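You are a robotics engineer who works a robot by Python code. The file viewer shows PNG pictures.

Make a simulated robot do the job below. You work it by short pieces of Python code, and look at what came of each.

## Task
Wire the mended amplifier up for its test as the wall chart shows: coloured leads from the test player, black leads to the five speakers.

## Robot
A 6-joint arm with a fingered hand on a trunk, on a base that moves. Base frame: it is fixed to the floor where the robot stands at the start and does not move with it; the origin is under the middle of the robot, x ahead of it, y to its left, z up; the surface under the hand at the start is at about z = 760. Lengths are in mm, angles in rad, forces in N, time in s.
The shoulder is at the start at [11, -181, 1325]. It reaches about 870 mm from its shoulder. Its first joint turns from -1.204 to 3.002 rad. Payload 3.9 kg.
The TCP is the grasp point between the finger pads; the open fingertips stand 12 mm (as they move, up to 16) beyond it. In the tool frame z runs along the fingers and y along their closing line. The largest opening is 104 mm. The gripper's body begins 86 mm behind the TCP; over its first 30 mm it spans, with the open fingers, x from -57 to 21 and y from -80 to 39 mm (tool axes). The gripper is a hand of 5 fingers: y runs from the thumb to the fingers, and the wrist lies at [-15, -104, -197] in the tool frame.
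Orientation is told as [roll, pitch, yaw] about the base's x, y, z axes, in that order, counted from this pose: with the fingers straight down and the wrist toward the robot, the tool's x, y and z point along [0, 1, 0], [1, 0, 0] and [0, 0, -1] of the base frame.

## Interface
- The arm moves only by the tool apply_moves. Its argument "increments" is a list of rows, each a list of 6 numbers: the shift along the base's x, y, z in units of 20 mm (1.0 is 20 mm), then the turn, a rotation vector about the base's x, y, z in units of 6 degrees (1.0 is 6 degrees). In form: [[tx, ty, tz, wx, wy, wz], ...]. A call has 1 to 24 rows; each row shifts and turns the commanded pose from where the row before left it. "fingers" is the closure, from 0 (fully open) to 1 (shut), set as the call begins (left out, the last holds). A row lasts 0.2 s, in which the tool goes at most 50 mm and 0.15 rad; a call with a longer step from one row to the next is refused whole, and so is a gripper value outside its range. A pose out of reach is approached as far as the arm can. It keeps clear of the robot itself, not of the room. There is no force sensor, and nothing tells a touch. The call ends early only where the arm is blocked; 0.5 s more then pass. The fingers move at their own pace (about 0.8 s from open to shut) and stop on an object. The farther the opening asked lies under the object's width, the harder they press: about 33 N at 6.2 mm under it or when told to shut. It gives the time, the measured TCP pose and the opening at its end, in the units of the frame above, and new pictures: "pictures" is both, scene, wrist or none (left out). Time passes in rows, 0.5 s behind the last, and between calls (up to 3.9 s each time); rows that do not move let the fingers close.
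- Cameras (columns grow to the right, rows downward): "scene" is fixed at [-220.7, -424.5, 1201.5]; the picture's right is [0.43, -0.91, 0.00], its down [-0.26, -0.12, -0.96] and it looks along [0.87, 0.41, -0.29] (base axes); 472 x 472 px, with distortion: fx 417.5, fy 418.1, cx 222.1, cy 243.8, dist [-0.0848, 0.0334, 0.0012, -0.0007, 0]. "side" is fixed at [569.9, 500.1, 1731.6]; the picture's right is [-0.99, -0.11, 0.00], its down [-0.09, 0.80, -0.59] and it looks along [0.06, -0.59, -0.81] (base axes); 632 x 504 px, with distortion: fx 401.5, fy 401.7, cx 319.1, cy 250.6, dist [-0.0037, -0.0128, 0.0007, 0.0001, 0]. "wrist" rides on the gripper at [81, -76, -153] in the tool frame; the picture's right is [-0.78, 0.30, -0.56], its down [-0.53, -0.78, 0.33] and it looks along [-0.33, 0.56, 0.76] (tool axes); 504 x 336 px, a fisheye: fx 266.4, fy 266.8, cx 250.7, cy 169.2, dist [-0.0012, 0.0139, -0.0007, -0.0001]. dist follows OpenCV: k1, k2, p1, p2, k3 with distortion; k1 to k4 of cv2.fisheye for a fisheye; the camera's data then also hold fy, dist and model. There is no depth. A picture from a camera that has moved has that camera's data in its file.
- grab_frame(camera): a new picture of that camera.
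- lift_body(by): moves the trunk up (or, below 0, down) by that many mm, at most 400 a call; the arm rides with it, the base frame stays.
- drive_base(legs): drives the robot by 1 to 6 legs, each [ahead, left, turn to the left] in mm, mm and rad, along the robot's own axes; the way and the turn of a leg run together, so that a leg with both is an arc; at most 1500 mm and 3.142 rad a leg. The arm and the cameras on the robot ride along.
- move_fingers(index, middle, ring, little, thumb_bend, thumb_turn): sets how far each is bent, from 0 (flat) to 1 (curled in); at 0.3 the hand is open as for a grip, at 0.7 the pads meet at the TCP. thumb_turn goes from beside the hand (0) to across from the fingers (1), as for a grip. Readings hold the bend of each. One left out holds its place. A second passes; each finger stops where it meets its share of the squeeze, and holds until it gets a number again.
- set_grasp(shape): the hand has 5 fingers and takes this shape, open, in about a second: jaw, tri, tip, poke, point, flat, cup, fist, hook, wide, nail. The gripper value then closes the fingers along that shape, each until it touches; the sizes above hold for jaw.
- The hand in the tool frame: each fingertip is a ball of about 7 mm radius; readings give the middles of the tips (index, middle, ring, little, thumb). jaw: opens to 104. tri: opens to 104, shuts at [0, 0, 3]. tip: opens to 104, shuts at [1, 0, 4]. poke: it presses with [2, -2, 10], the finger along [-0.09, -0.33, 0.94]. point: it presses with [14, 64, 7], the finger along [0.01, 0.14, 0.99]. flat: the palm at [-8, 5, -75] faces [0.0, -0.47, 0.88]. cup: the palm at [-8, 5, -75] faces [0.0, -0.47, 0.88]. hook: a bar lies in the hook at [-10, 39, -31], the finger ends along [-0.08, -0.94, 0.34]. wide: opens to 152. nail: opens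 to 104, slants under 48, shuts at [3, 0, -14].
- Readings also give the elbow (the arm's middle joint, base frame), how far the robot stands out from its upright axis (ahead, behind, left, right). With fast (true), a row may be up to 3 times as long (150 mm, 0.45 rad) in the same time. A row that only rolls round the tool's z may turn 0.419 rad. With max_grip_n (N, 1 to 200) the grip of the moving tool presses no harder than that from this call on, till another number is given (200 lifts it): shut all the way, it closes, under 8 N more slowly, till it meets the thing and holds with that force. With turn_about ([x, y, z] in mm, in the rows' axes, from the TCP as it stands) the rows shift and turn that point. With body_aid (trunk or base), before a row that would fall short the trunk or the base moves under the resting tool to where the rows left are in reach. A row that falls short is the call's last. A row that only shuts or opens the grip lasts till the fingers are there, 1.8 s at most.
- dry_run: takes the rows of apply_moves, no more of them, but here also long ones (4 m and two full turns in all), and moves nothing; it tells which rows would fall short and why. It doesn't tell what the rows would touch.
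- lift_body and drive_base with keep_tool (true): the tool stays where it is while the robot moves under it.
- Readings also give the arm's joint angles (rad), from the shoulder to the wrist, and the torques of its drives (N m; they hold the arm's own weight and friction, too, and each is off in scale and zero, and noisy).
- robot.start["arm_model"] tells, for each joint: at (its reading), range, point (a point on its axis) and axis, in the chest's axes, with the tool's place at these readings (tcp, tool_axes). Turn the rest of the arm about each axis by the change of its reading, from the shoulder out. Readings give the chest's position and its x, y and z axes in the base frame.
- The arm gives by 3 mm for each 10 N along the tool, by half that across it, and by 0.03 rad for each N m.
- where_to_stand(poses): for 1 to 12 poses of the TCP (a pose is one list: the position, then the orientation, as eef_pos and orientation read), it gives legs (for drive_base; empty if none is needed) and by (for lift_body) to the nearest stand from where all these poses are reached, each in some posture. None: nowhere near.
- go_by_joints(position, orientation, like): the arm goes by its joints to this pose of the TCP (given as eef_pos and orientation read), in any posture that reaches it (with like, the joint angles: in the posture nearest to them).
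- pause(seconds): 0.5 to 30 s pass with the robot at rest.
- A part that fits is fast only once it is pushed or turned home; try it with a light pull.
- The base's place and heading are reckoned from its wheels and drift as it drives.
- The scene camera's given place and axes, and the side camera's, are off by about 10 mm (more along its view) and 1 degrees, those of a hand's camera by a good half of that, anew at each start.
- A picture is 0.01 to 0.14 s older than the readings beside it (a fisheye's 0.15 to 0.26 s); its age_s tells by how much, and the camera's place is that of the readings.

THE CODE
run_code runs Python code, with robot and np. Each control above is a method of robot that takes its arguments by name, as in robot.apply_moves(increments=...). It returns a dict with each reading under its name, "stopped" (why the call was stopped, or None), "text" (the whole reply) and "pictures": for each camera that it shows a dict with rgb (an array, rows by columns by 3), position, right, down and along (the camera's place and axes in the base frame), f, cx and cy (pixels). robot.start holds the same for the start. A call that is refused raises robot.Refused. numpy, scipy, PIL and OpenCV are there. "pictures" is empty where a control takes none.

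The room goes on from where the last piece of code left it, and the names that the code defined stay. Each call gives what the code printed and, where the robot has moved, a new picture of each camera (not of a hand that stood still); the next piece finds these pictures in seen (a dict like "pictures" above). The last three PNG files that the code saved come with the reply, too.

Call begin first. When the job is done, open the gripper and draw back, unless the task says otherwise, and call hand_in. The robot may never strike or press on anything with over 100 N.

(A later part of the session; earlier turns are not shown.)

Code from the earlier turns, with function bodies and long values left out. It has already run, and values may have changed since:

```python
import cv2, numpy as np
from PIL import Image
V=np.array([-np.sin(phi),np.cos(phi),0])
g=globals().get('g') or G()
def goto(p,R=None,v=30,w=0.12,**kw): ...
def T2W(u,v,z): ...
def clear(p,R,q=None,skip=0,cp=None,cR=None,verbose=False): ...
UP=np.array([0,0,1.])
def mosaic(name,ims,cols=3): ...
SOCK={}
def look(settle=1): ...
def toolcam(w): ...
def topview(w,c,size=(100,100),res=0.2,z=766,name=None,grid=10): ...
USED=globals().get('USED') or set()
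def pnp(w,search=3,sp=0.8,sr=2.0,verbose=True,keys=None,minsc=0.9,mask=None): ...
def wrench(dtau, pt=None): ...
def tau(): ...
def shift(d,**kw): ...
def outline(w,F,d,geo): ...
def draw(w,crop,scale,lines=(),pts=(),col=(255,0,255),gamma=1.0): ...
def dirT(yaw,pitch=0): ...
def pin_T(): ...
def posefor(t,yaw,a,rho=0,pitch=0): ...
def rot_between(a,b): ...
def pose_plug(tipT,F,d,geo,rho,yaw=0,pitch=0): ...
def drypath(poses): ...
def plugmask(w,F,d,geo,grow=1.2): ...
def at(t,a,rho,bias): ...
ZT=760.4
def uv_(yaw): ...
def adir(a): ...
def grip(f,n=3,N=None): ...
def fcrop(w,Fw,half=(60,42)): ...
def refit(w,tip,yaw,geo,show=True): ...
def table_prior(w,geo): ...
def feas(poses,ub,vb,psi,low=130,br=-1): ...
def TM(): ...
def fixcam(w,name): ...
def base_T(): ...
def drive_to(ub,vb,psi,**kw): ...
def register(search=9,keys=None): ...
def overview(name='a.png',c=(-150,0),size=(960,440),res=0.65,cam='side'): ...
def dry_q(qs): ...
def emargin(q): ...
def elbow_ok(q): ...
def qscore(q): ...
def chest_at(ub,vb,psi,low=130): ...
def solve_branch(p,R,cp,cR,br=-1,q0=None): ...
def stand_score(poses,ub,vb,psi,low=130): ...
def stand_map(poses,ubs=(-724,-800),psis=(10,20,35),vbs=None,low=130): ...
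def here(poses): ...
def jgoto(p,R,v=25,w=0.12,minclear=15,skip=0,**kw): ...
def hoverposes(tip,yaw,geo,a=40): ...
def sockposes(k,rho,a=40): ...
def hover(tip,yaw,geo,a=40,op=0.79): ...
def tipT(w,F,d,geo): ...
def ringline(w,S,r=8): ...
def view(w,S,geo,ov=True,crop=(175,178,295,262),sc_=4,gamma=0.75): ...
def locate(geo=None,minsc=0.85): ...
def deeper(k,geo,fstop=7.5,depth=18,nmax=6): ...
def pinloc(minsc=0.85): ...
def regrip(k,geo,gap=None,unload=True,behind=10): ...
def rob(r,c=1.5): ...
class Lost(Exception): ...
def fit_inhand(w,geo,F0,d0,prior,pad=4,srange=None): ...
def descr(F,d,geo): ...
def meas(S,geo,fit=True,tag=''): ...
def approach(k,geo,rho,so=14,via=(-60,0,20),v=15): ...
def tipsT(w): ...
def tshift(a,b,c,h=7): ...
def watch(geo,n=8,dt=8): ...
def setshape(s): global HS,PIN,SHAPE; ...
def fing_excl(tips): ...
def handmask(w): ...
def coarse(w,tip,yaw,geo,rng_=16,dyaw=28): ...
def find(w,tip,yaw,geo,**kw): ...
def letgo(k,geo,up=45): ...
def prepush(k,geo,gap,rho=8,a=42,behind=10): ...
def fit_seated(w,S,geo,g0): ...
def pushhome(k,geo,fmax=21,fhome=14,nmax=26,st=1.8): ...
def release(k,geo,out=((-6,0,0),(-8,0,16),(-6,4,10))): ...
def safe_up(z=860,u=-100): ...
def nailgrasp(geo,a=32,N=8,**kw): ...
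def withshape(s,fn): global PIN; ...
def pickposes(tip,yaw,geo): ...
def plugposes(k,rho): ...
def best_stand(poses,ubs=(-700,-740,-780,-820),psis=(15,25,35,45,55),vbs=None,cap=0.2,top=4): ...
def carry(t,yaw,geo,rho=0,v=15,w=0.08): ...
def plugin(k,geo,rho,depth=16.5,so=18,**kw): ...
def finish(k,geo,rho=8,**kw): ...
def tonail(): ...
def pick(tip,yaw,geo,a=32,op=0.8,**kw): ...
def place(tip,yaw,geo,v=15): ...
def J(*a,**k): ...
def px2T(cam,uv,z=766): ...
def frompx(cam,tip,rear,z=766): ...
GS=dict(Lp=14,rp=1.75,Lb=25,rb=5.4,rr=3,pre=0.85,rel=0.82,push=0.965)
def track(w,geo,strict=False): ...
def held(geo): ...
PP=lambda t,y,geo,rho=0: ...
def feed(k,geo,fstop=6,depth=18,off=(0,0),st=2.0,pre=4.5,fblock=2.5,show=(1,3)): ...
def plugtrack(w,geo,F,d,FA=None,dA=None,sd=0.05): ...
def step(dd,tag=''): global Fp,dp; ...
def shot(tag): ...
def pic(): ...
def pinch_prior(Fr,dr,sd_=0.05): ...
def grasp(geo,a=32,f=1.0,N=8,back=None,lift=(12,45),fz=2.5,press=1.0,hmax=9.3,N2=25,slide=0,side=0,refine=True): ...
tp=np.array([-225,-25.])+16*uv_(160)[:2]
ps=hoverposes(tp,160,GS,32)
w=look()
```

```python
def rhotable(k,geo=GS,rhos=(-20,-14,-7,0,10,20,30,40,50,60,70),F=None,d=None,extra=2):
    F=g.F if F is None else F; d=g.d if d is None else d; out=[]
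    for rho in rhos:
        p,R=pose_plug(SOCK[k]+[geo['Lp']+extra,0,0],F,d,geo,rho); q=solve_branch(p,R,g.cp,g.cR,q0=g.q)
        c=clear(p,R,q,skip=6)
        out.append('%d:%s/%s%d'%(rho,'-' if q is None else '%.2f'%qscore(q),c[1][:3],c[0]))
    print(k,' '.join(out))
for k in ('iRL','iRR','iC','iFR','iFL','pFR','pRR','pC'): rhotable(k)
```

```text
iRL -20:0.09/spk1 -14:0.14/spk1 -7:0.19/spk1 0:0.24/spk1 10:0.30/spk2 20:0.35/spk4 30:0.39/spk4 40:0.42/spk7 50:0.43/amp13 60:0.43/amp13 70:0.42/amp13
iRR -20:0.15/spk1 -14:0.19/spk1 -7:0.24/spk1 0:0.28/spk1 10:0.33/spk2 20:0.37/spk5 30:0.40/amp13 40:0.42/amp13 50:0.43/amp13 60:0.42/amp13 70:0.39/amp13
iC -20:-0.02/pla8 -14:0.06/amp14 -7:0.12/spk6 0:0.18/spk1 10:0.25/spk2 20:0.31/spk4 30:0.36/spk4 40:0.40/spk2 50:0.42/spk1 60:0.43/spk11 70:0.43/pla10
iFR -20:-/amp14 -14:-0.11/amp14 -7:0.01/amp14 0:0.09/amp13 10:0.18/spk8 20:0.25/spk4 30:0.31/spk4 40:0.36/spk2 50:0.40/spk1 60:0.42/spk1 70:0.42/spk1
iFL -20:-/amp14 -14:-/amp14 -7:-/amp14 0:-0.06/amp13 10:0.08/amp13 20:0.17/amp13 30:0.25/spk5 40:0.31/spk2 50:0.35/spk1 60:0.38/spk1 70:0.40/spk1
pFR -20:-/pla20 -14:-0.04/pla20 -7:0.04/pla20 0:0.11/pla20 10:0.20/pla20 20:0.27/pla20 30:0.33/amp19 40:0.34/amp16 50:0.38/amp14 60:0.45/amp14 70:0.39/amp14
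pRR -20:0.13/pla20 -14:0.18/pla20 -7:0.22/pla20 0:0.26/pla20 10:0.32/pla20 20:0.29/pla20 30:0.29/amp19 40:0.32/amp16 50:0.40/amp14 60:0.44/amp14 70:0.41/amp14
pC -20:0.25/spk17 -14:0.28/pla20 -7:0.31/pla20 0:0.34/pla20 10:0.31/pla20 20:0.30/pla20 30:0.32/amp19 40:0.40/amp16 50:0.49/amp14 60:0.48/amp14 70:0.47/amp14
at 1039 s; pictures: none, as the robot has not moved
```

```python
src='''
def align(k,geo,rho,via=(-62,0,12),start=42,end=16,n=6,v=15):
    S=SOCK[k]; g.bias=np.zeros(3)
    if via is not None and jgoto(*pose_plug(S+via,g.F,g.d,geo,rho),v=v,w=0.08) is None: raise RuntimeError('no approach')
    goto(*pose_plug(S+[-start-6,0,0],g.F,g.d,geo,rho),v=10); w,rel,ang=meas(S,geo); ims=[view(w,S,geo,crop=(170,170,300,261),sc_=4)]
    p,R=pose_plug(S+[-start,0,0],g.F,g.d,geo,rho); goto(p+g.p-w['p'],R,v=8)
    c=np.zeros(3); Os=[]; Fs=[]; st=(start-end)/n
    for it in range(n+1):
        w=locate(geo)
        if it%2==0: track(w,geo)
        rel=tipT(w,g.F,g.d,geo)-S; Os.append(rel-c); est=np.mean(Os[-4:],0)+c
        print('  rings',w['nr'],'rel',rel.round(1),'est',est.round(1),'bias',g.bias.round(1),descr(g.F,g.d,geo) if it%2==0 else '')
        if np.abs(est[1:]).max()>6: raise Lost('large offset')
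        if it==n: break
        d=np.array([st,-est[1],-est[2]]); shift(d); c+=d
    dw=w['R']@g.d; print('ang',np.degrees([np.arcsin(dw@V),np.arcsin(dw@UP)]).round(1))
    ims.append(view(w,S,geo,crop=(170,170,300,261),sc_=4)); g.ims=ims; g.est=est; g.wal=w; mosaic('a.png',ims,2); return est
def mv(d,**kw):
    shift(d,**kw); g.est=g.est+np.array(d,float)
def slip(w,geo):
    F,d,s=fit_inhand(w,geo,g.Fs,g.ds,pinch_prior(g.FA,g.dA),srange=(-geo['Lb']-2,4)); g.Fs,g.ds=F,d
    return float((g.F-F)@g.d),float(np.degrees(np.arcsin(d[1])-np.arcsin(g.d[1])))
def probe(k,geo,off=(0,0),to=5,fb=3.0,st=1.3,frm=-7):
    S=SOCK[k]; e=g.est; g.off=off
    if e[0]>frm-2: mv((frm-3-e[0],0,0),n=2); e=g.est
    mv((frm-1.5-e[0],off[0]-e[1],off[1]-e[2]),n=2); mv((1.5,0,0)); T=[tau()]; g.Fs,g.ds=g.F.copy(),g.d.copy(); log=[]; g.fw=[]; res='in'; s0=[]
    while g.est[0]<to:
        mv((st,0,0)); 
        if g.est[0]<-1.2: T.append(tau()); g.t0=np.mean(T[-3:],0)
        Fz=wrench(tau()-g.t0); w=look(0); g.fw.append(w); sl,sa=slip(w,geo)
        if g.est[0]<-1.2: s0.append(sl); g.s0=np.mean(s0)
        log.append('%.1f:%.1f|%.1f,%.0f'%(g.est[0],-Fz[0],sl-g.s0,sa))
        if -Fz[0]>fb or sl-g.s0>1.0: res='blocked'; break
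    print(' '.join(log),res); mosaic('b.png',[draw(w,(205,185,305,250),4,gamma=0.8) for w in g.fw[-6:]]); return res
'''
open('lib29.py','w').write(src); exec(src)
J(*PP((-150,-10,812),60,GS),v=15,w=0.08,minclear=5)
carry((-130,-30,845),15,GS,rho=20)
est=align('iRL',GS,48)
```

```text
carry tip [24.5 -1.3  1.1] F [12.7 -1.7 -6. ] tilt 31.0 side 1.5 rms 1.82
 rings 10 tip [24.  -1.9  0.8] F [12.2 -1.9 -6.3] tilt 31.1 side 0.0 rms 0.99 | rel [-49.5  -0.4   0.4] ang [0.7 1.3]
  rings 10 rel [-42.1  -0.5  -0.1] est [-42.1  -0.5  -0.1] bias [ 0.1 -1.4 -0.1] tip [23.9 -1.8  0.8] F [12.2 -1.9 -6.3] tilt 31.1 side 0.5 rms 0.92
  rings 8 rel [-37.    0.7  -0.4] est [-37.4   0.4  -0.2] bias [ 0.5 -1.8 -0.1] 
  rings 7 rel [-32.2  -0.4  -0.6] est [-32.8  -0.1  -0.2] bias [ 0.9 -1.4 -1.3] tip [24.  -1.8  0.8] F [12.2 -1.9 -6.2] tilt 31.1 side 0.3 rms 0.88
  rings 7 rel [-27.6   0.9   0.7] est [-28.2   0.2   0.2] bias [ 1.2 -1.5 -1. ] 
  rings 6 rel [-24.    0.9  -0.2] est [-23.7   0.3  -0.1] bias [ 1.4 -1.8 -0.2] tip [23.9 -1.8  0.9] F [12.2 -2.  -6.2] tilt 31.1 side 0.7 rms 0.94
  rings 6 rel [-19.9   0.7  -0.3] est [-19.4   0.2  -0.1] bias [ 1.1 -1.5 -0.7] 
  rings 6 rel [-14.9  -0.2   0.6] est [-15.1   0.2   0.2] bias [ 0.7 -0.8 -0.7] tip [23.9 -1.9  0.9] F [12.2 -2.  -6.2] tilt 31.1 side 0.5 rms 0.93
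ang [-0.1 -0.7]
at 1054 s; pictures: scene, wrist, side, a.png
```

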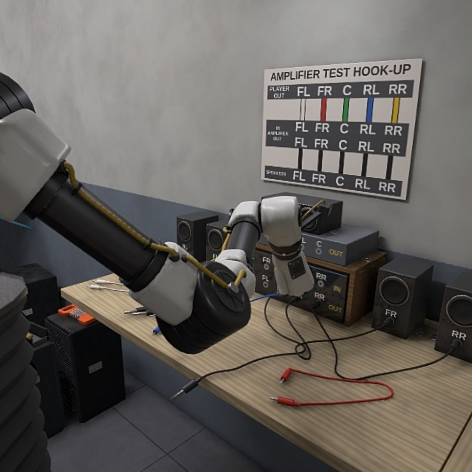

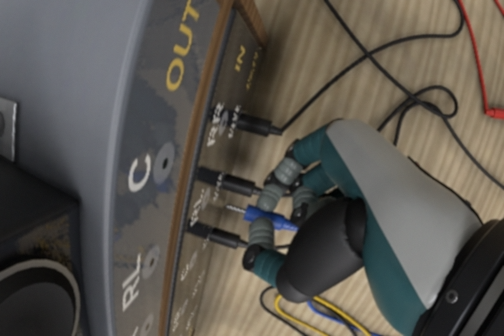

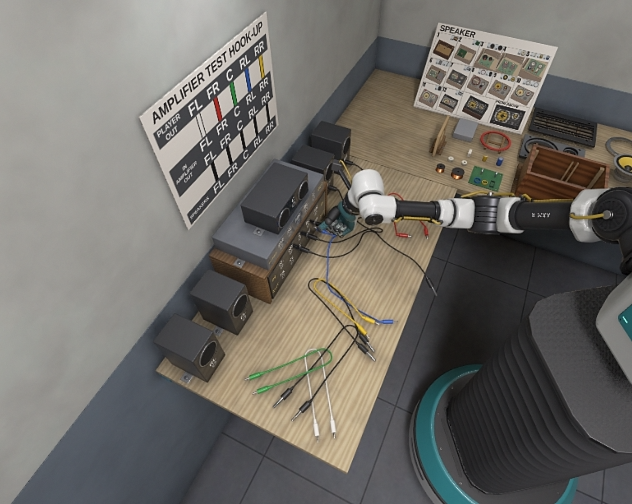

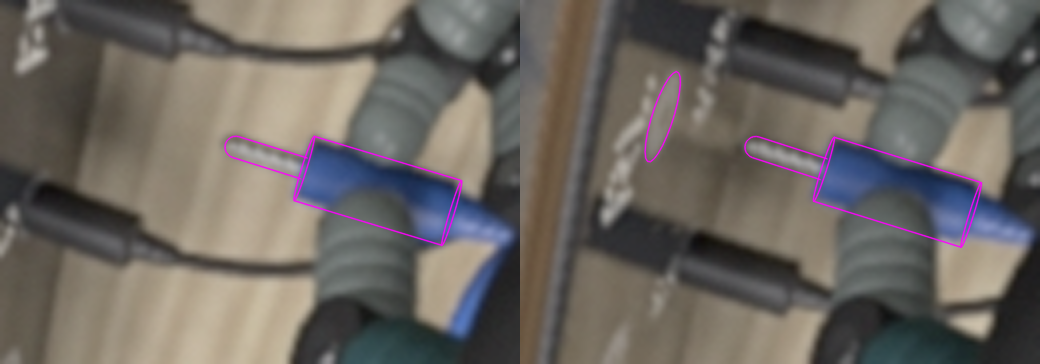

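```python
res=probe('iRL',GS)
```

```text
-5.7:0.2|0.0,3 -4.4:-0.4|-0.0,3 -3.1:0.2|-0.0,3 -1.8:0.1|-0.0,3 -0.5:-0.2|0.0,3 0.8:1.0|0.0,3 2.1:1.5|0.1,1 3.4:1.4|0.2,-1 4.7:2.7|0.2,-2 6.0:2.0|0.4,-1 in
at 1061 s; pictures: scene, wrist, side, b.png
```

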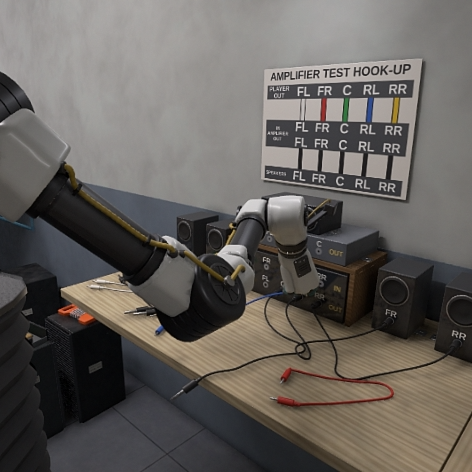

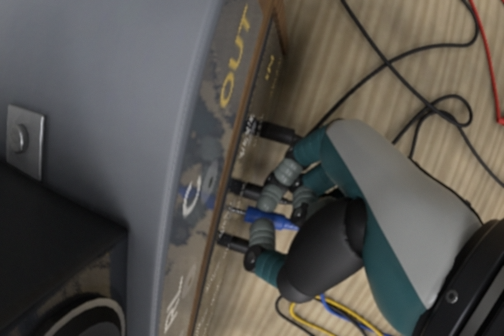

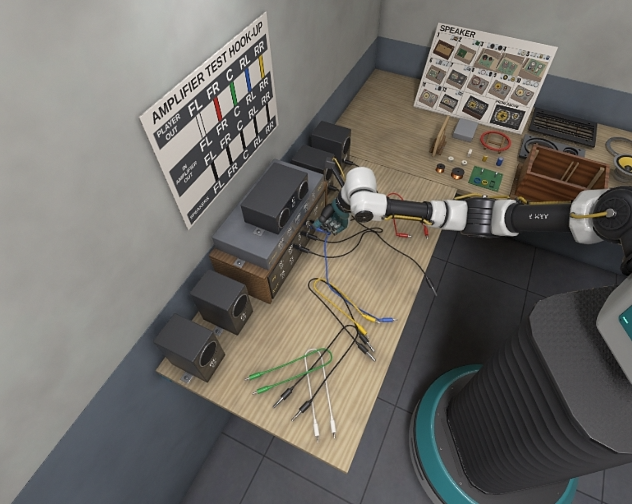

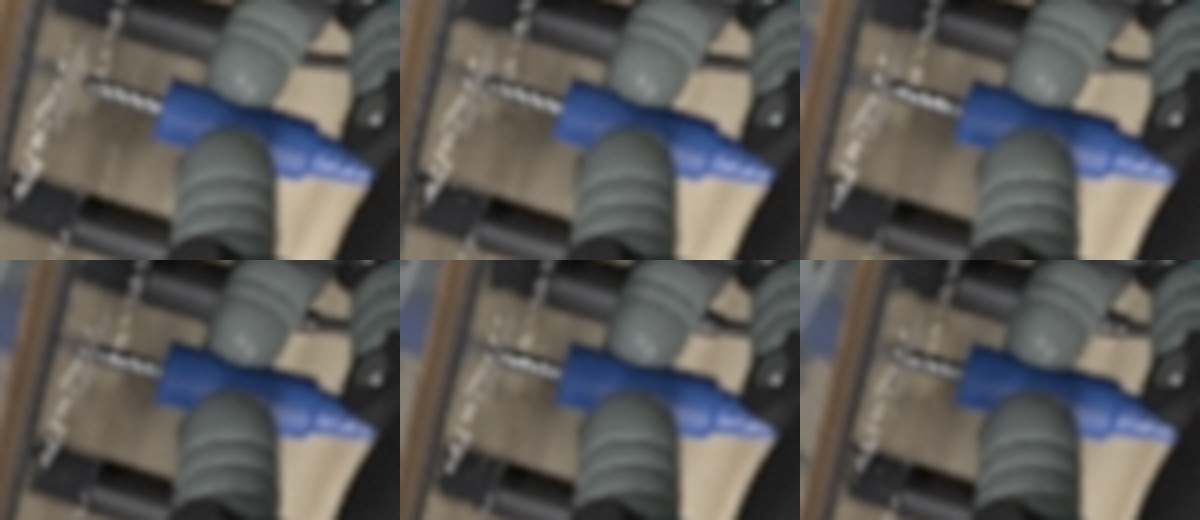

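```python
S=SOCK['iRL']
for w in g.fw: print((tipT(w,g.F,g.d,GS)-S+g.bias).round(1),end=' ')
w=look(); 
w2=locate(GS,0.8); print('\nrings',w2['nr'],tipT(w2,g.Fs,g.ds,GS)-S, descr(g.Fs,g.ds,GS))
mosaic('a.png',[draw(w2,(205,185,285,245),8,outline(toolcam(w2),g.Fs,g.ds,GS)+[ringline(w2,S),ringline(w2,S,2.3)],gamma=0.8),draw(w2,(205,185,285,245),8,gamma=0.8)],2)
```

```text
[-5.1 -1.  -0. ] [-5.2 -1.  -0.3] [-4.2 -1.5 -0.5] [-1.4 -0.2  0.3] [ 0.5 -0.1 -0.5] [ 0.5 -0.4 -0.9] [ 2.3 -1.5  0.5] [ 2.5 -2.   0.4] [ 4.6 -0.1 -0.7] [ 3.3 -1.   0.2] 
rings 2 [ 4.14 -0.2  -0.55] tip [23.4 -2.9  0.9] F [11.7 -2.8 -6.2] tilt 31.1 side -0.5 rms 1.00
at 1062 s; pictures: scene, wrist, side, a.png
```

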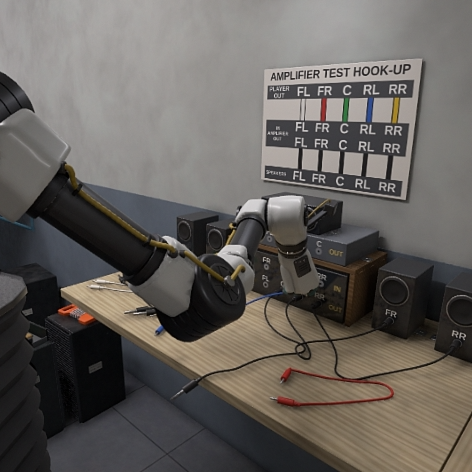

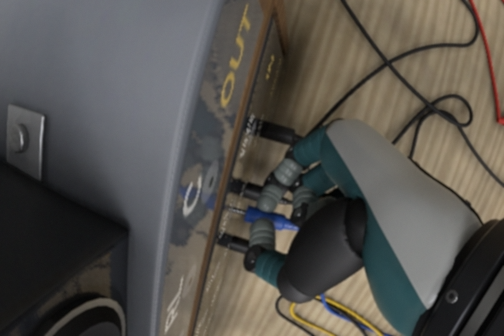

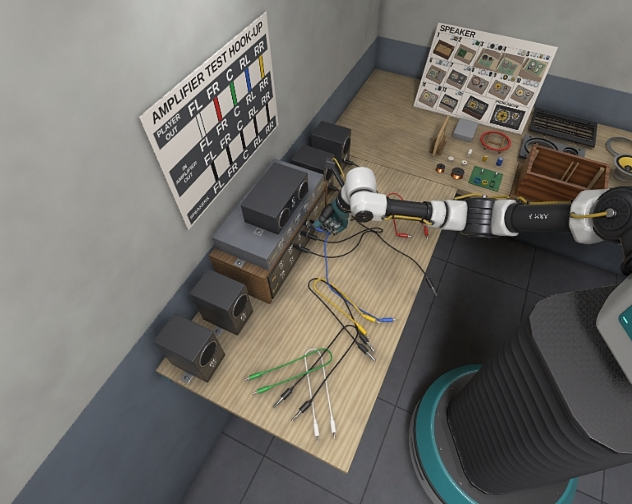

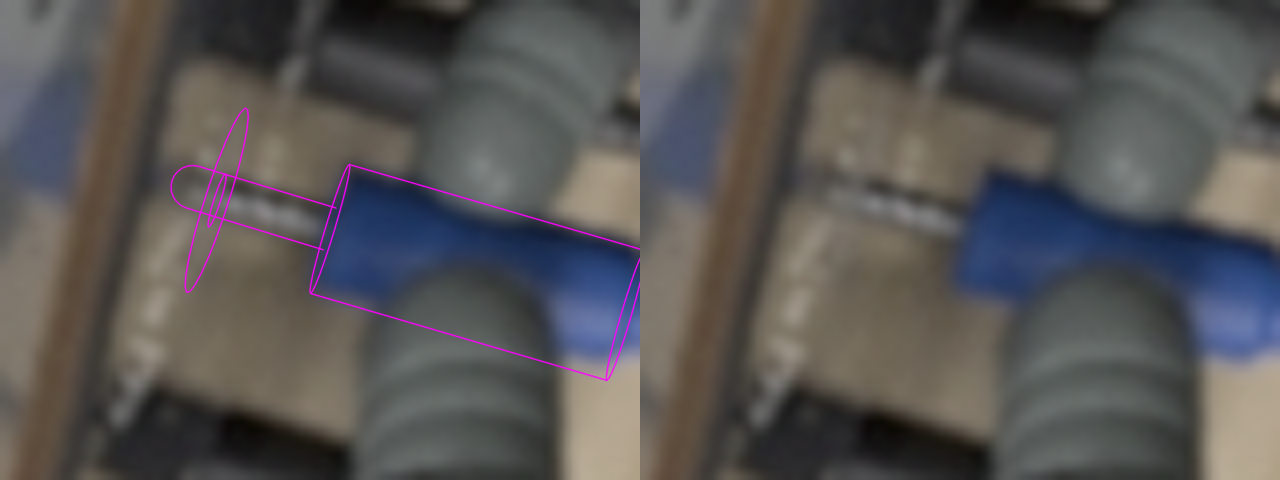

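```python
src='''
def push(k,geo,fmax=9,smax=2.5,st=1.3,nmax=24,until=None):
    S=SOCK[k]; log=[]; until=geo['Lp']+0.8 if until is None else until; g.pw=[]
    for it in range(nmax):
        mv((st,0,0)); Fz=wrench(tau()-g.t0); w=look(0); g.pw.append(w); sl,sa=slip(w,geo)
        dep=(tipT(w,g.Fs,g.ds,geo)-S+g.bias)
        log.append('%.1f>%.1f:%.1f|%.1f,%.0f'%(g.est[0],dep[0],-Fz[0],sl-g.s0,sa))
        if -Fz[0]>fmax or sl-g.s0>smax or dep[0]>until: break
    print(' '.join(log)); print('F',Fz.round(1),'dep',dep.round(1)); i=np.unique(np.linspace(0,len(g.pw)-1,6).round().astype(int))
    mosaic('b.png',[draw(g.pw[j],(205,185,305,250),4,gamma=0.8) for j in i]); return dep,Fz
'''
open('lib29.py','a').write(src); exec(src)
dep,Fz=push('iRL',GS,fmax=8,nmax=8)
```

```text
7.3>3.7:4.6|0.5,-0 8.6>5.9:2.8|0.7,1 9.9>7.4:5.5|0.8,1 11.2>7.7:6.8|1.0,-0 12.5>9.1:7.4|1.3,-1 13.8>8.8:9.7|1.6,-0
F [-9.7  2.3  1.4] dep [8.8 0.7 0.2]
at 1065 s; pictures: scene, wrist, side, b.png
```

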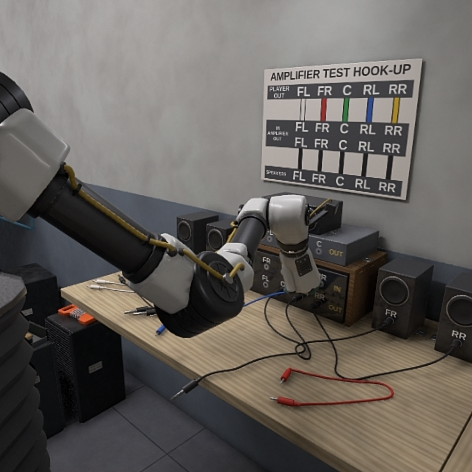

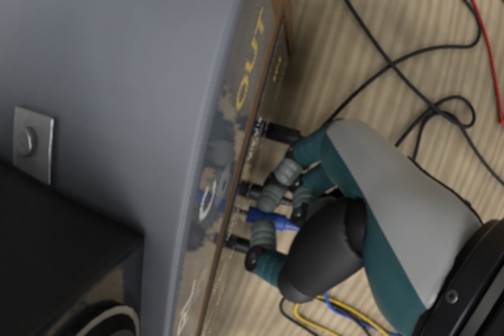

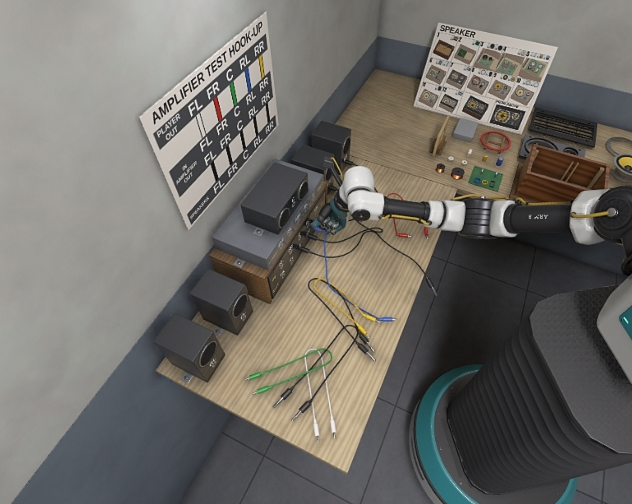

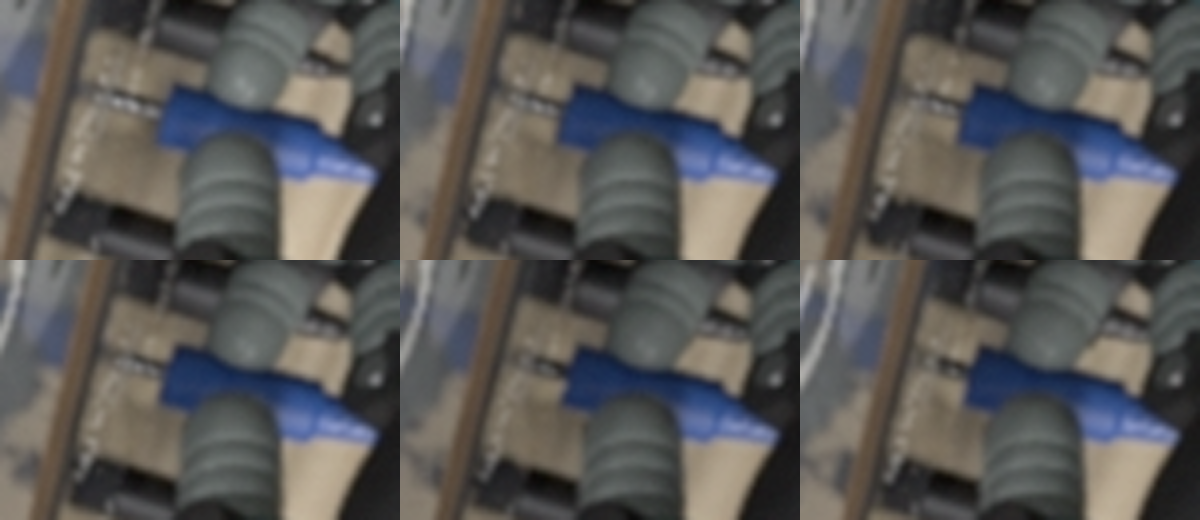

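```python
dep,Fz=push('iRL',GS,fmax=17,smax=4,nmax=10)
```

```text
15.1>9.1:11.1|2.0,-2 16.4>9.1:11.9|2.4,-1 17.7>10.6:14.1|2.7,-1 19.0>10.5:11.4|3.4,-0 20.3>10.6:10.9|3.5,0 21.6>13.2:10.8|2.9,4 22.9>12.8:14.2|3.3,6 24.2>12.8:16.6|3.4,8 25.5>15.0:18.1|1.5,2
F [-18.1   1.5   1.2] dep [15.  -1.2 -0.3]
at 1071 s; pictures: scene, wrist, side, b.png
```

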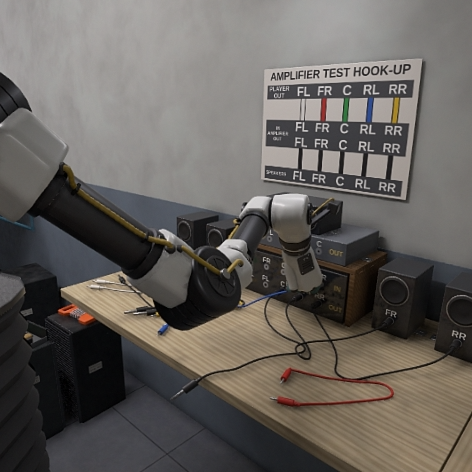

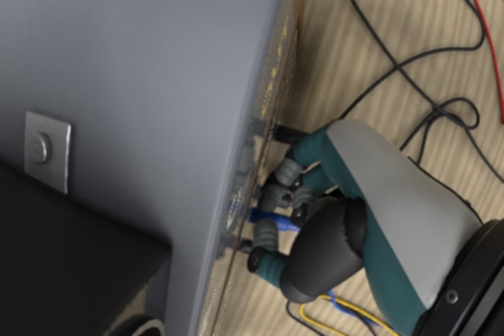

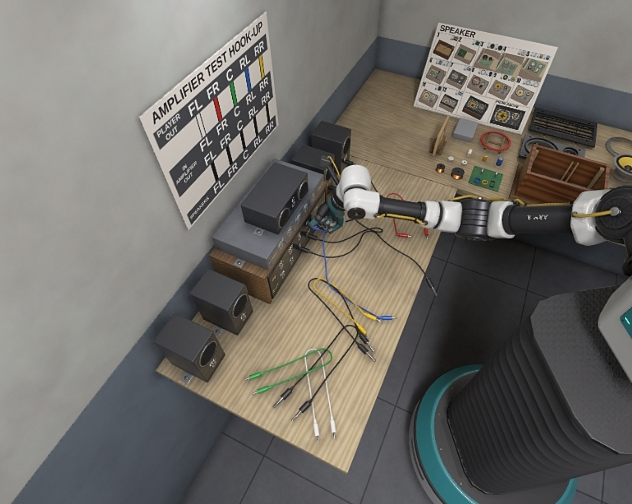

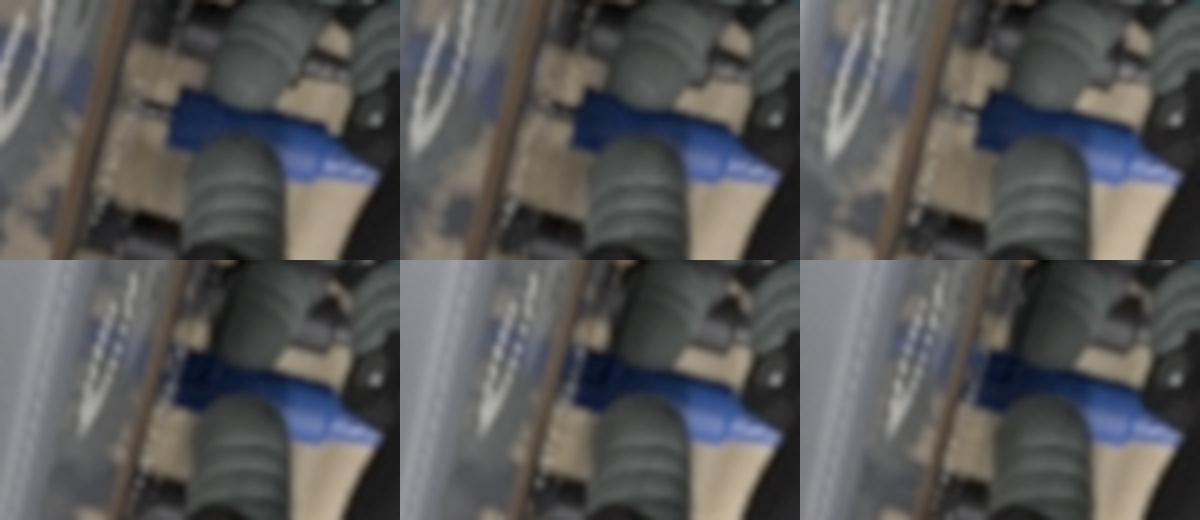

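```python
src='''
def letoff(k,geo,rho,pull=2.5,op=None):
    S=SOCK[k]; USED.add(k); Fz=wrench(tau()-g.t0); log=[]
    mv((min(0,(Fz[0]+4)*0.5),0,0),n=2)
    for it in range(6):
        Fz=wrench(tau()-g.t0); log.append('%.1f'%Fz[0])
        if Fz[0]>pull: break
        mv((-1.2,0,0))
    mv((1.2,0,0)); grip(op or geo['rel'],4,200); n=np.array([0,-np.sin(np.radians(rho)),np.cos(np.radians(rho))])
    shift(np.array([-5,0,0])+8*n,n=2); shift(np.array([-14,0,0])+8*n,n=2); shift(np.array([-12,0,0])+2*n,n=2)
    w=locate(None); gp=fit_seated(w,S,geo,0); print('pull',log,'final gap',np.round(gp,1),'rings',w['nr'],'cost %.2f'%g.seatcost)
    cr=fcrop(w,T2W(*(S+[-12,0,0])),(55,38))
    mosaic('a.png',[draw(w,cr,6,outline(w,T2W(*(S+[-gp[0],gp[1],0])),dirT(gp[2]),geo)[:2],gamma=0.7),draw(w,cr,6,gamma=0.7)],2); return gp
'''
open('lib29.py','a').write(src); exec(src)
gp=letoff('iRL',GS,48)
```

```text
pull ['-3.2', '-0.2', '2.0', '1.9', '4.2'] final gap [-0.   0.2  1.2] rings 5 cost 0.84
at 1078 s; pictures: scene, wrist, side, a.png
```

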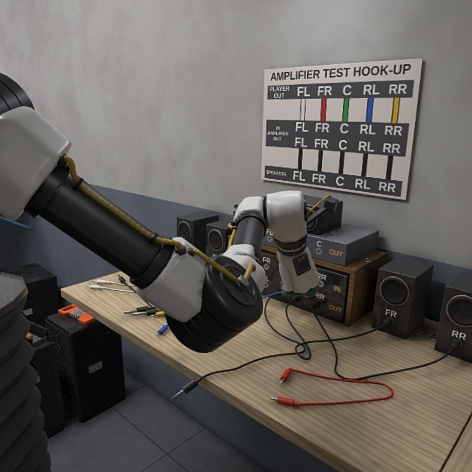

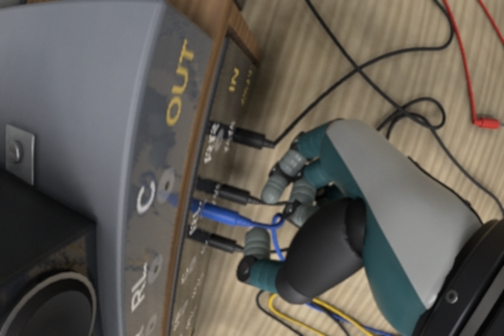

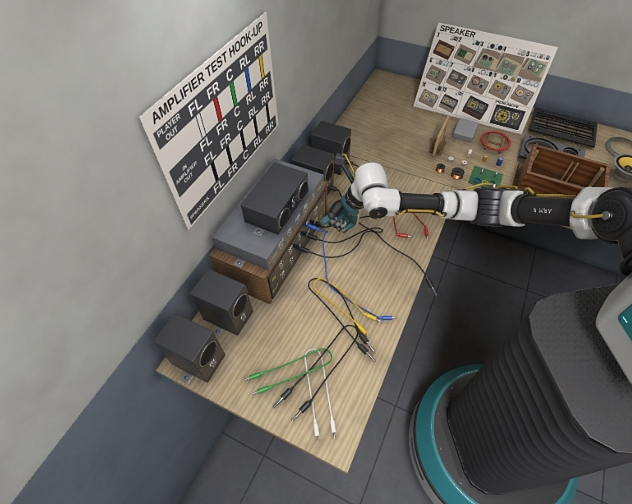

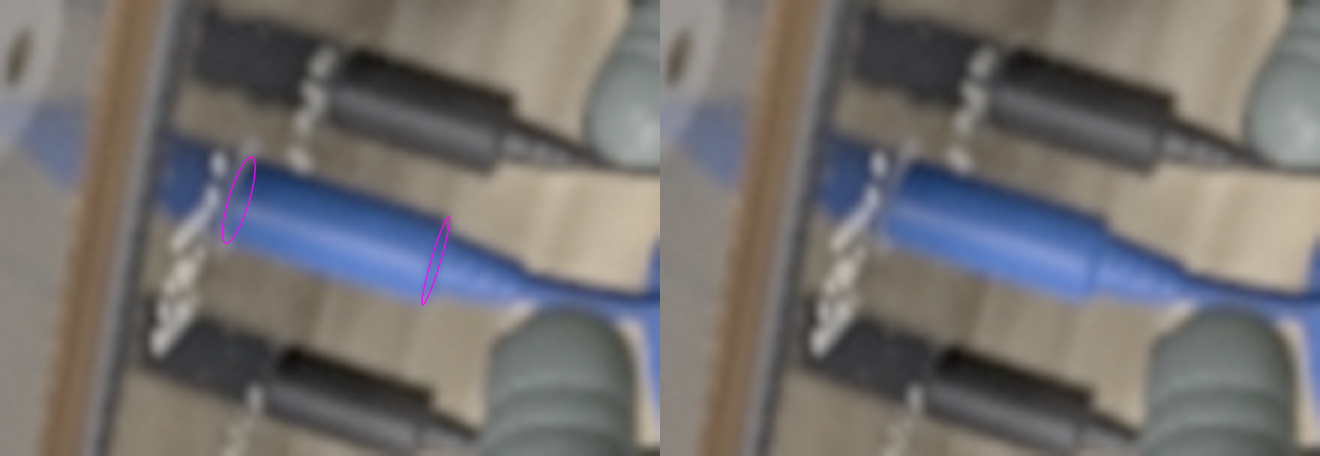

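```python
shift((-30,-15,20),n=3); shift((-40,0,20),n=3)
J(*posefor((-190,60,880),75,32),v=25,w=0.12)
w=look(); w=pnp(w)
topview(w,(-220,150),(360,340),0.3,name='a.png',grid=20)
overview('b.png',c=(-200,50),size=(760,440),res=0.6)
```

```text
pnp ['iFL', 'iFR', 'iC', 'iRR', 'oRL', 'oFL', 'pFR', 'pFL', 'pRR', 'pRL', 'pC', 'sFL', 'sRL'] rms 0.06 max 0.12 d(uvz) [ 1.92 -0.46  0.33] rot [ 4.2  1.6 -0.6] sd [0.1  0.11 0.2 ]
at 1085 s; pictures: scene, wrist, side, a.png, b.png
```

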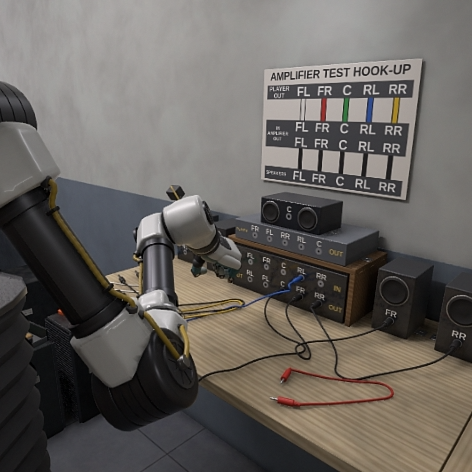

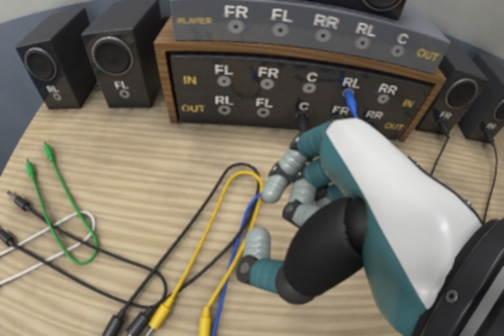

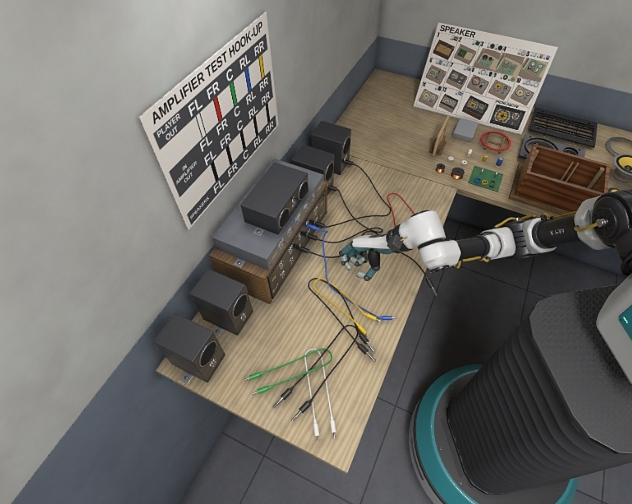

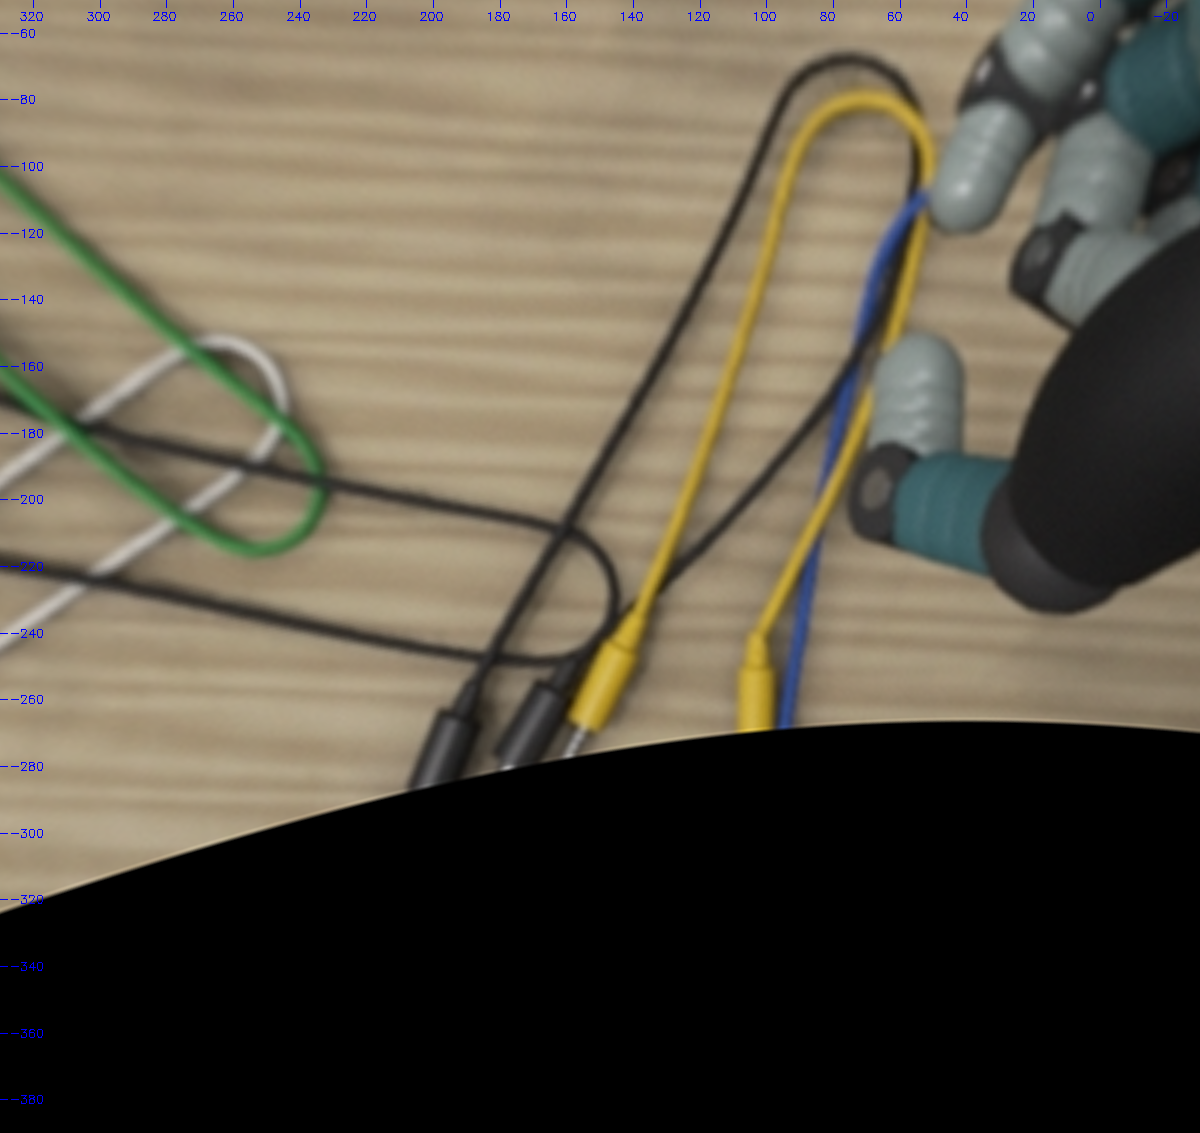

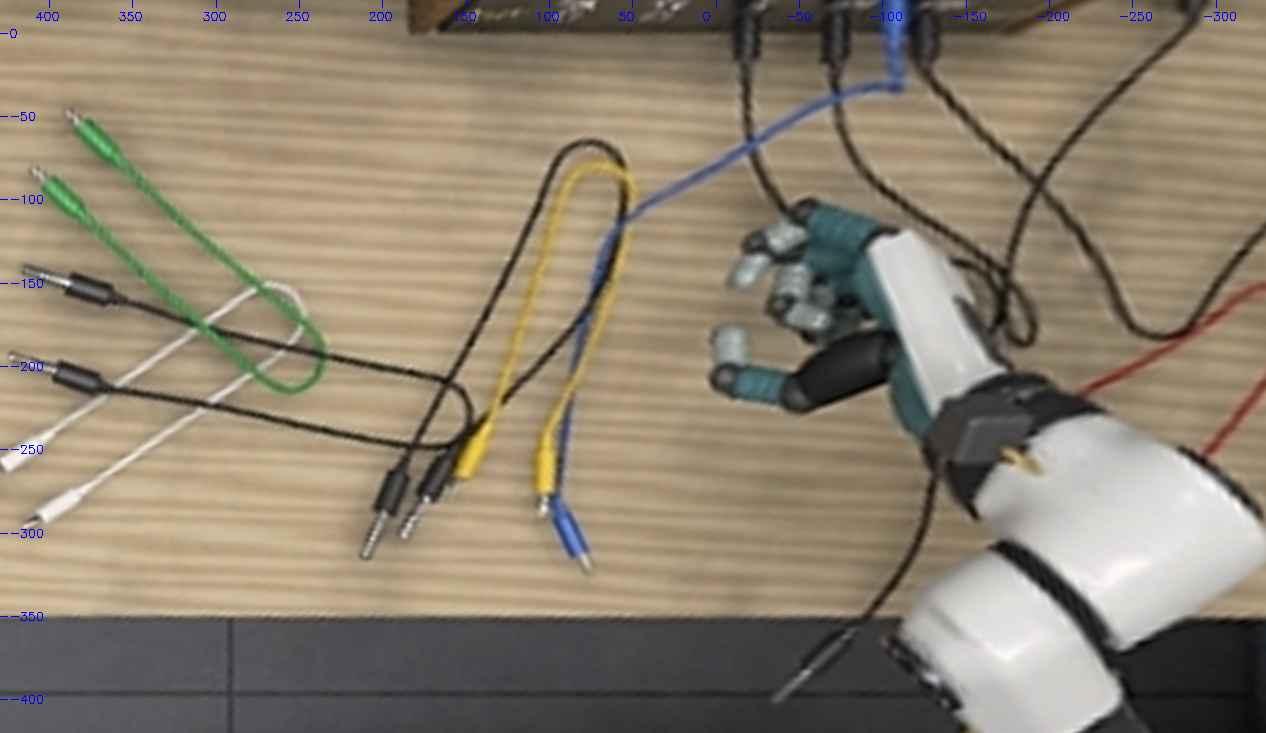

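```python
tb=np.array([-323,76.]); yb=203
cb=tb-26*uv_(yb)[:2]
print(here([posefor((cb[0],cb[1],z),20,28) for z in (840,800,768)]+[posefor((-280,0,775),0,28)]))
for y in (40,60,80):
    print(y,here([posefor((cb[0],cb[1],z),y,28) for z in (840,800,768)]))
print(here(hoverposes((-290,103),180,GS,31)))
```

```text
[-0.37, -0.35, -0.33, -0.08]
40 [-0.35, -0.31, -0.3]
60 [-0.2, -0.21, -0.21]
80 [0.05, 0.01, -0.01]
[0.14, 0.17, 0.21, 0.16]
at 1085 s; pictures: none, as the robot has not moved
```

```python
J(*posefor((-200,60,870),130,30),v=25,w=0.12)
J(*posefor((-275,72,820),175,26),v=25,w=0.12)
w=look(); 
t,y=find(w,tb,203,GS,rng_=12,dyaw=16); FTb,ywb=g.FT.copy(),g.yw
t,y=find(w,(-290,103),180,GS,rng_=10,dyaw=16)
topview(w,(-275,110),(200,150),0.18,name='a.png',grid=10)
```

```text
coarse 0.47 [-325.9   75.3] 207.0 plug tip [-325.2   75.8] yaw 204.3 moved [0.8 0.6] -2.7
coarse 0.27 [-290.5  103. ] 180.0 plug tip [-289.6  103.5] yaw 176.5 moved [0.9 0.5] -3.5
at 1090 s; pictures: scene, wrist, side, a.png
```

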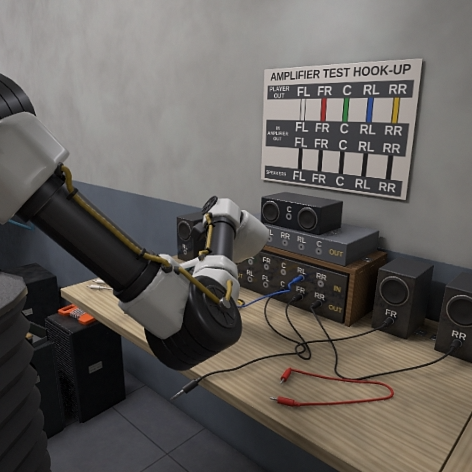

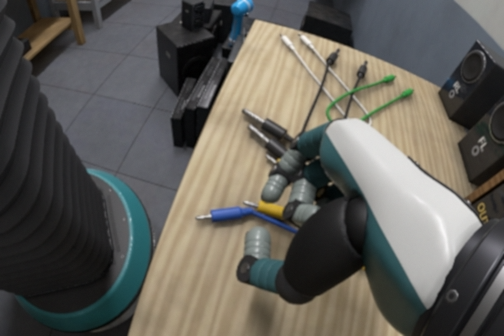

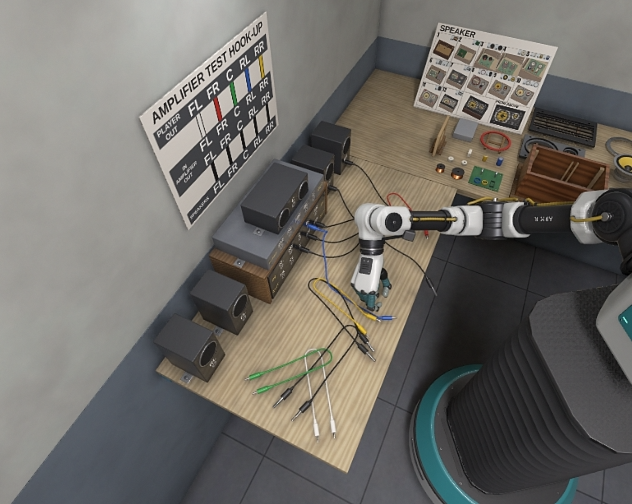

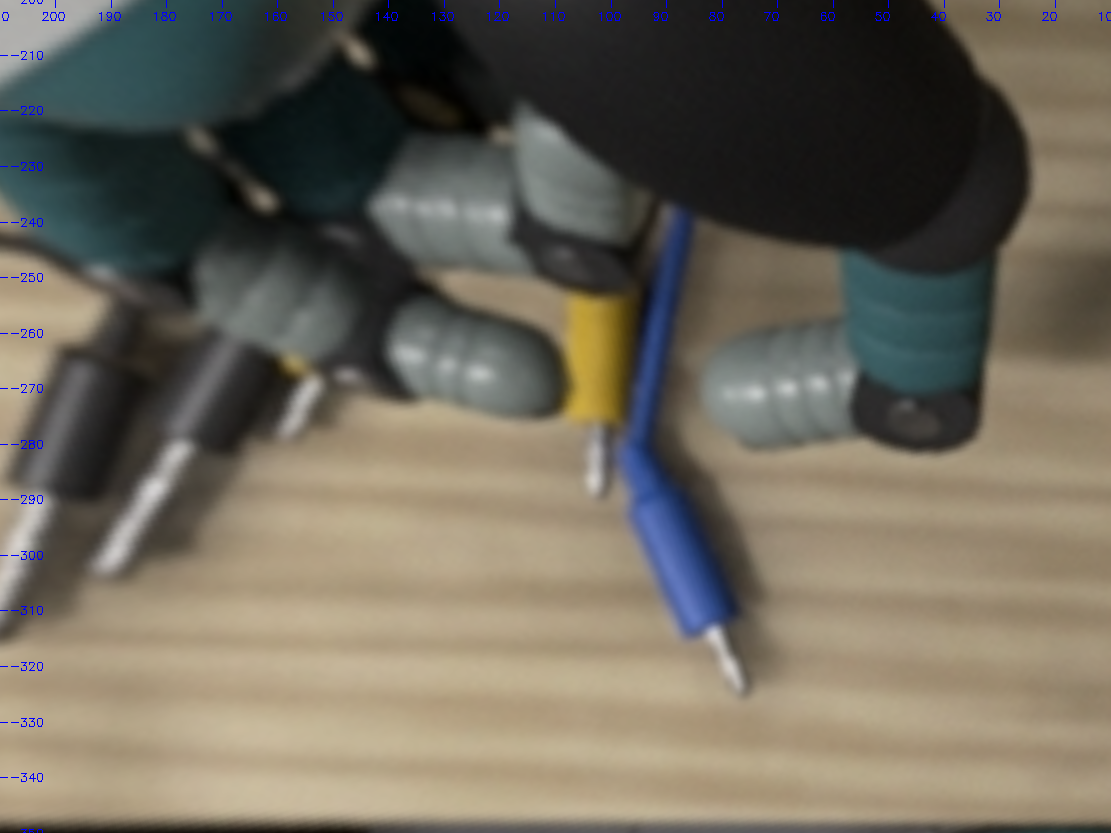

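```python
src='''
def down(fz=3.0,zf=771):
    t1=tau()
    for k in range(14):
        shift((0,0,-(2.0 if pin_T()[2]>772 else 1.0))); Fz=wrench(tau()-t1)
        if Fz[2]>fz and (pin_T()[2]<zf or Fz[2]>5): break
    print('down at %.1f'%(pin_T()[2]-ZT),Fz.round(1)); return pin_T()[2]-ZT
def crop(name=None,c=(175,160,325,270),s=4):
    im=draw(look(0),c,s,gamma=0.85)
    if name: Image.fromarray(im).save(name)
    return im
'''
open('lib30.py','w').write(src); exec(src)
print(here([posefor((-304,85,770),180,24),posefor((-282,20,772),180,24)]))
grip(0.81,2,200)
goto(*posefor((-304,85,800),180,24),v=12); goto(*posefor((-304,85,777),180,24),v=8)
ims=[crop()]; h=down()
if h<10.5:
    grip(1.0,6,8); ims.append(crop()); shift((0,0,4)); shift((22,-65,0),n=8); ims.append(crop()); shift((0,0,-3)); grip(0.88,3,8); grip(0.8,3,200); shift((0,0,25),n=3); ims.append(crop())
mosaic('a.png',ims,2)
```

```text
[0.35, 0.41]
down at 11.0 [-0.   0.8  5.6]
at 1096 s; pictures: scene, wrist, side, a.png
```

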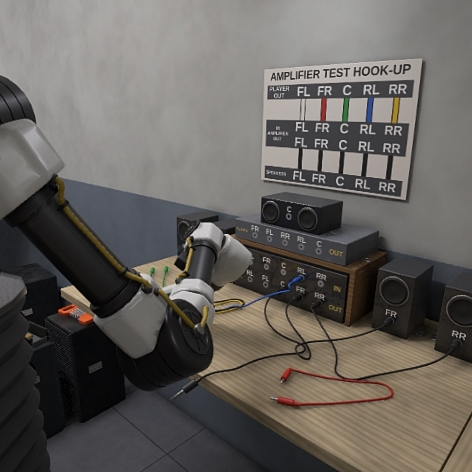

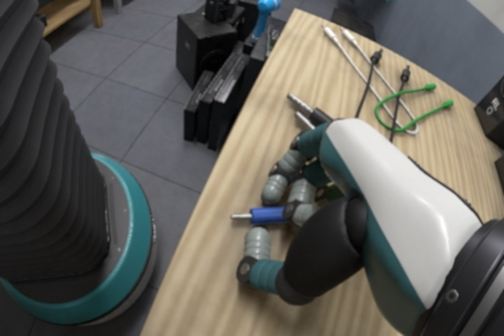

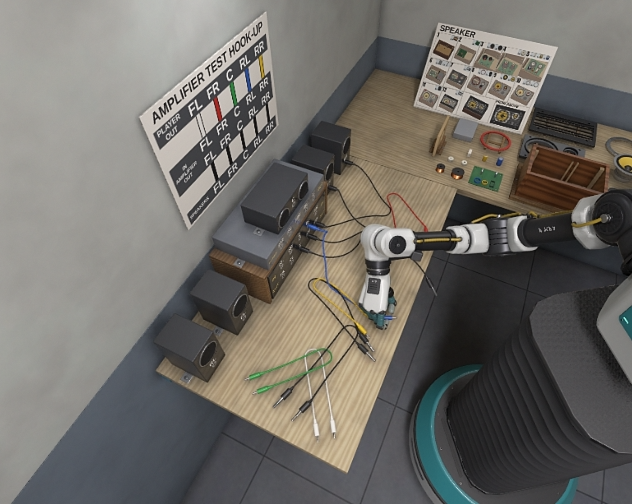

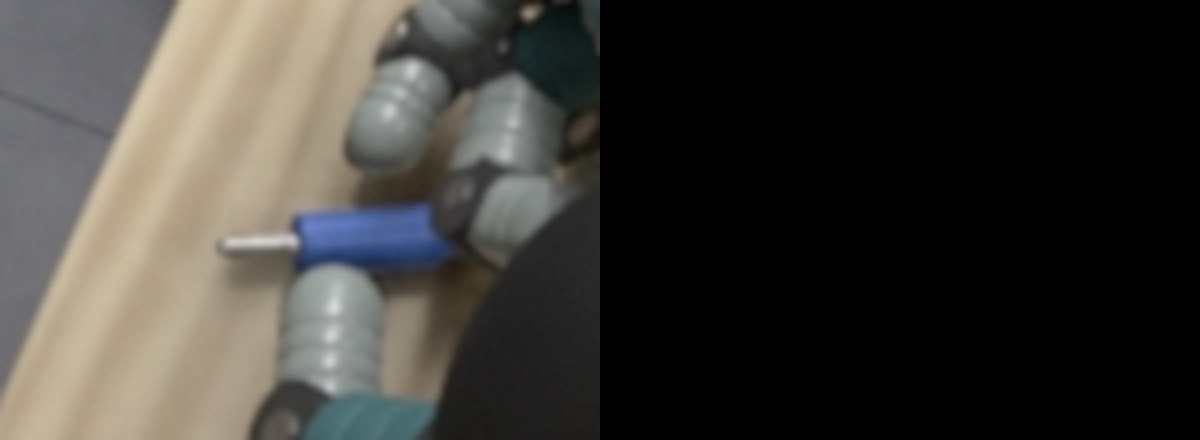

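```python
shift((0,0,5)); goto(*posefor((-303,85,777),180,15),v=8)
ims=[crop()]; h=down()
if h<9.6:
    grip(1.0,6,8); ims.append(crop()); shift((0,0,4)); shift((22,-65,0),n=8); ims.append(crop()); shift((0,0,-3)); grip(0.88,3,8); grip(0.8,3,200); shift((0,0,25),n=3); ims.append(crop())
mosaic('a.png',ims,2)
```

```text
down at 7.7 [-0.5 -1.4  3.8]
at 1113 s; pictures: scene, wrist, side, a.png
```

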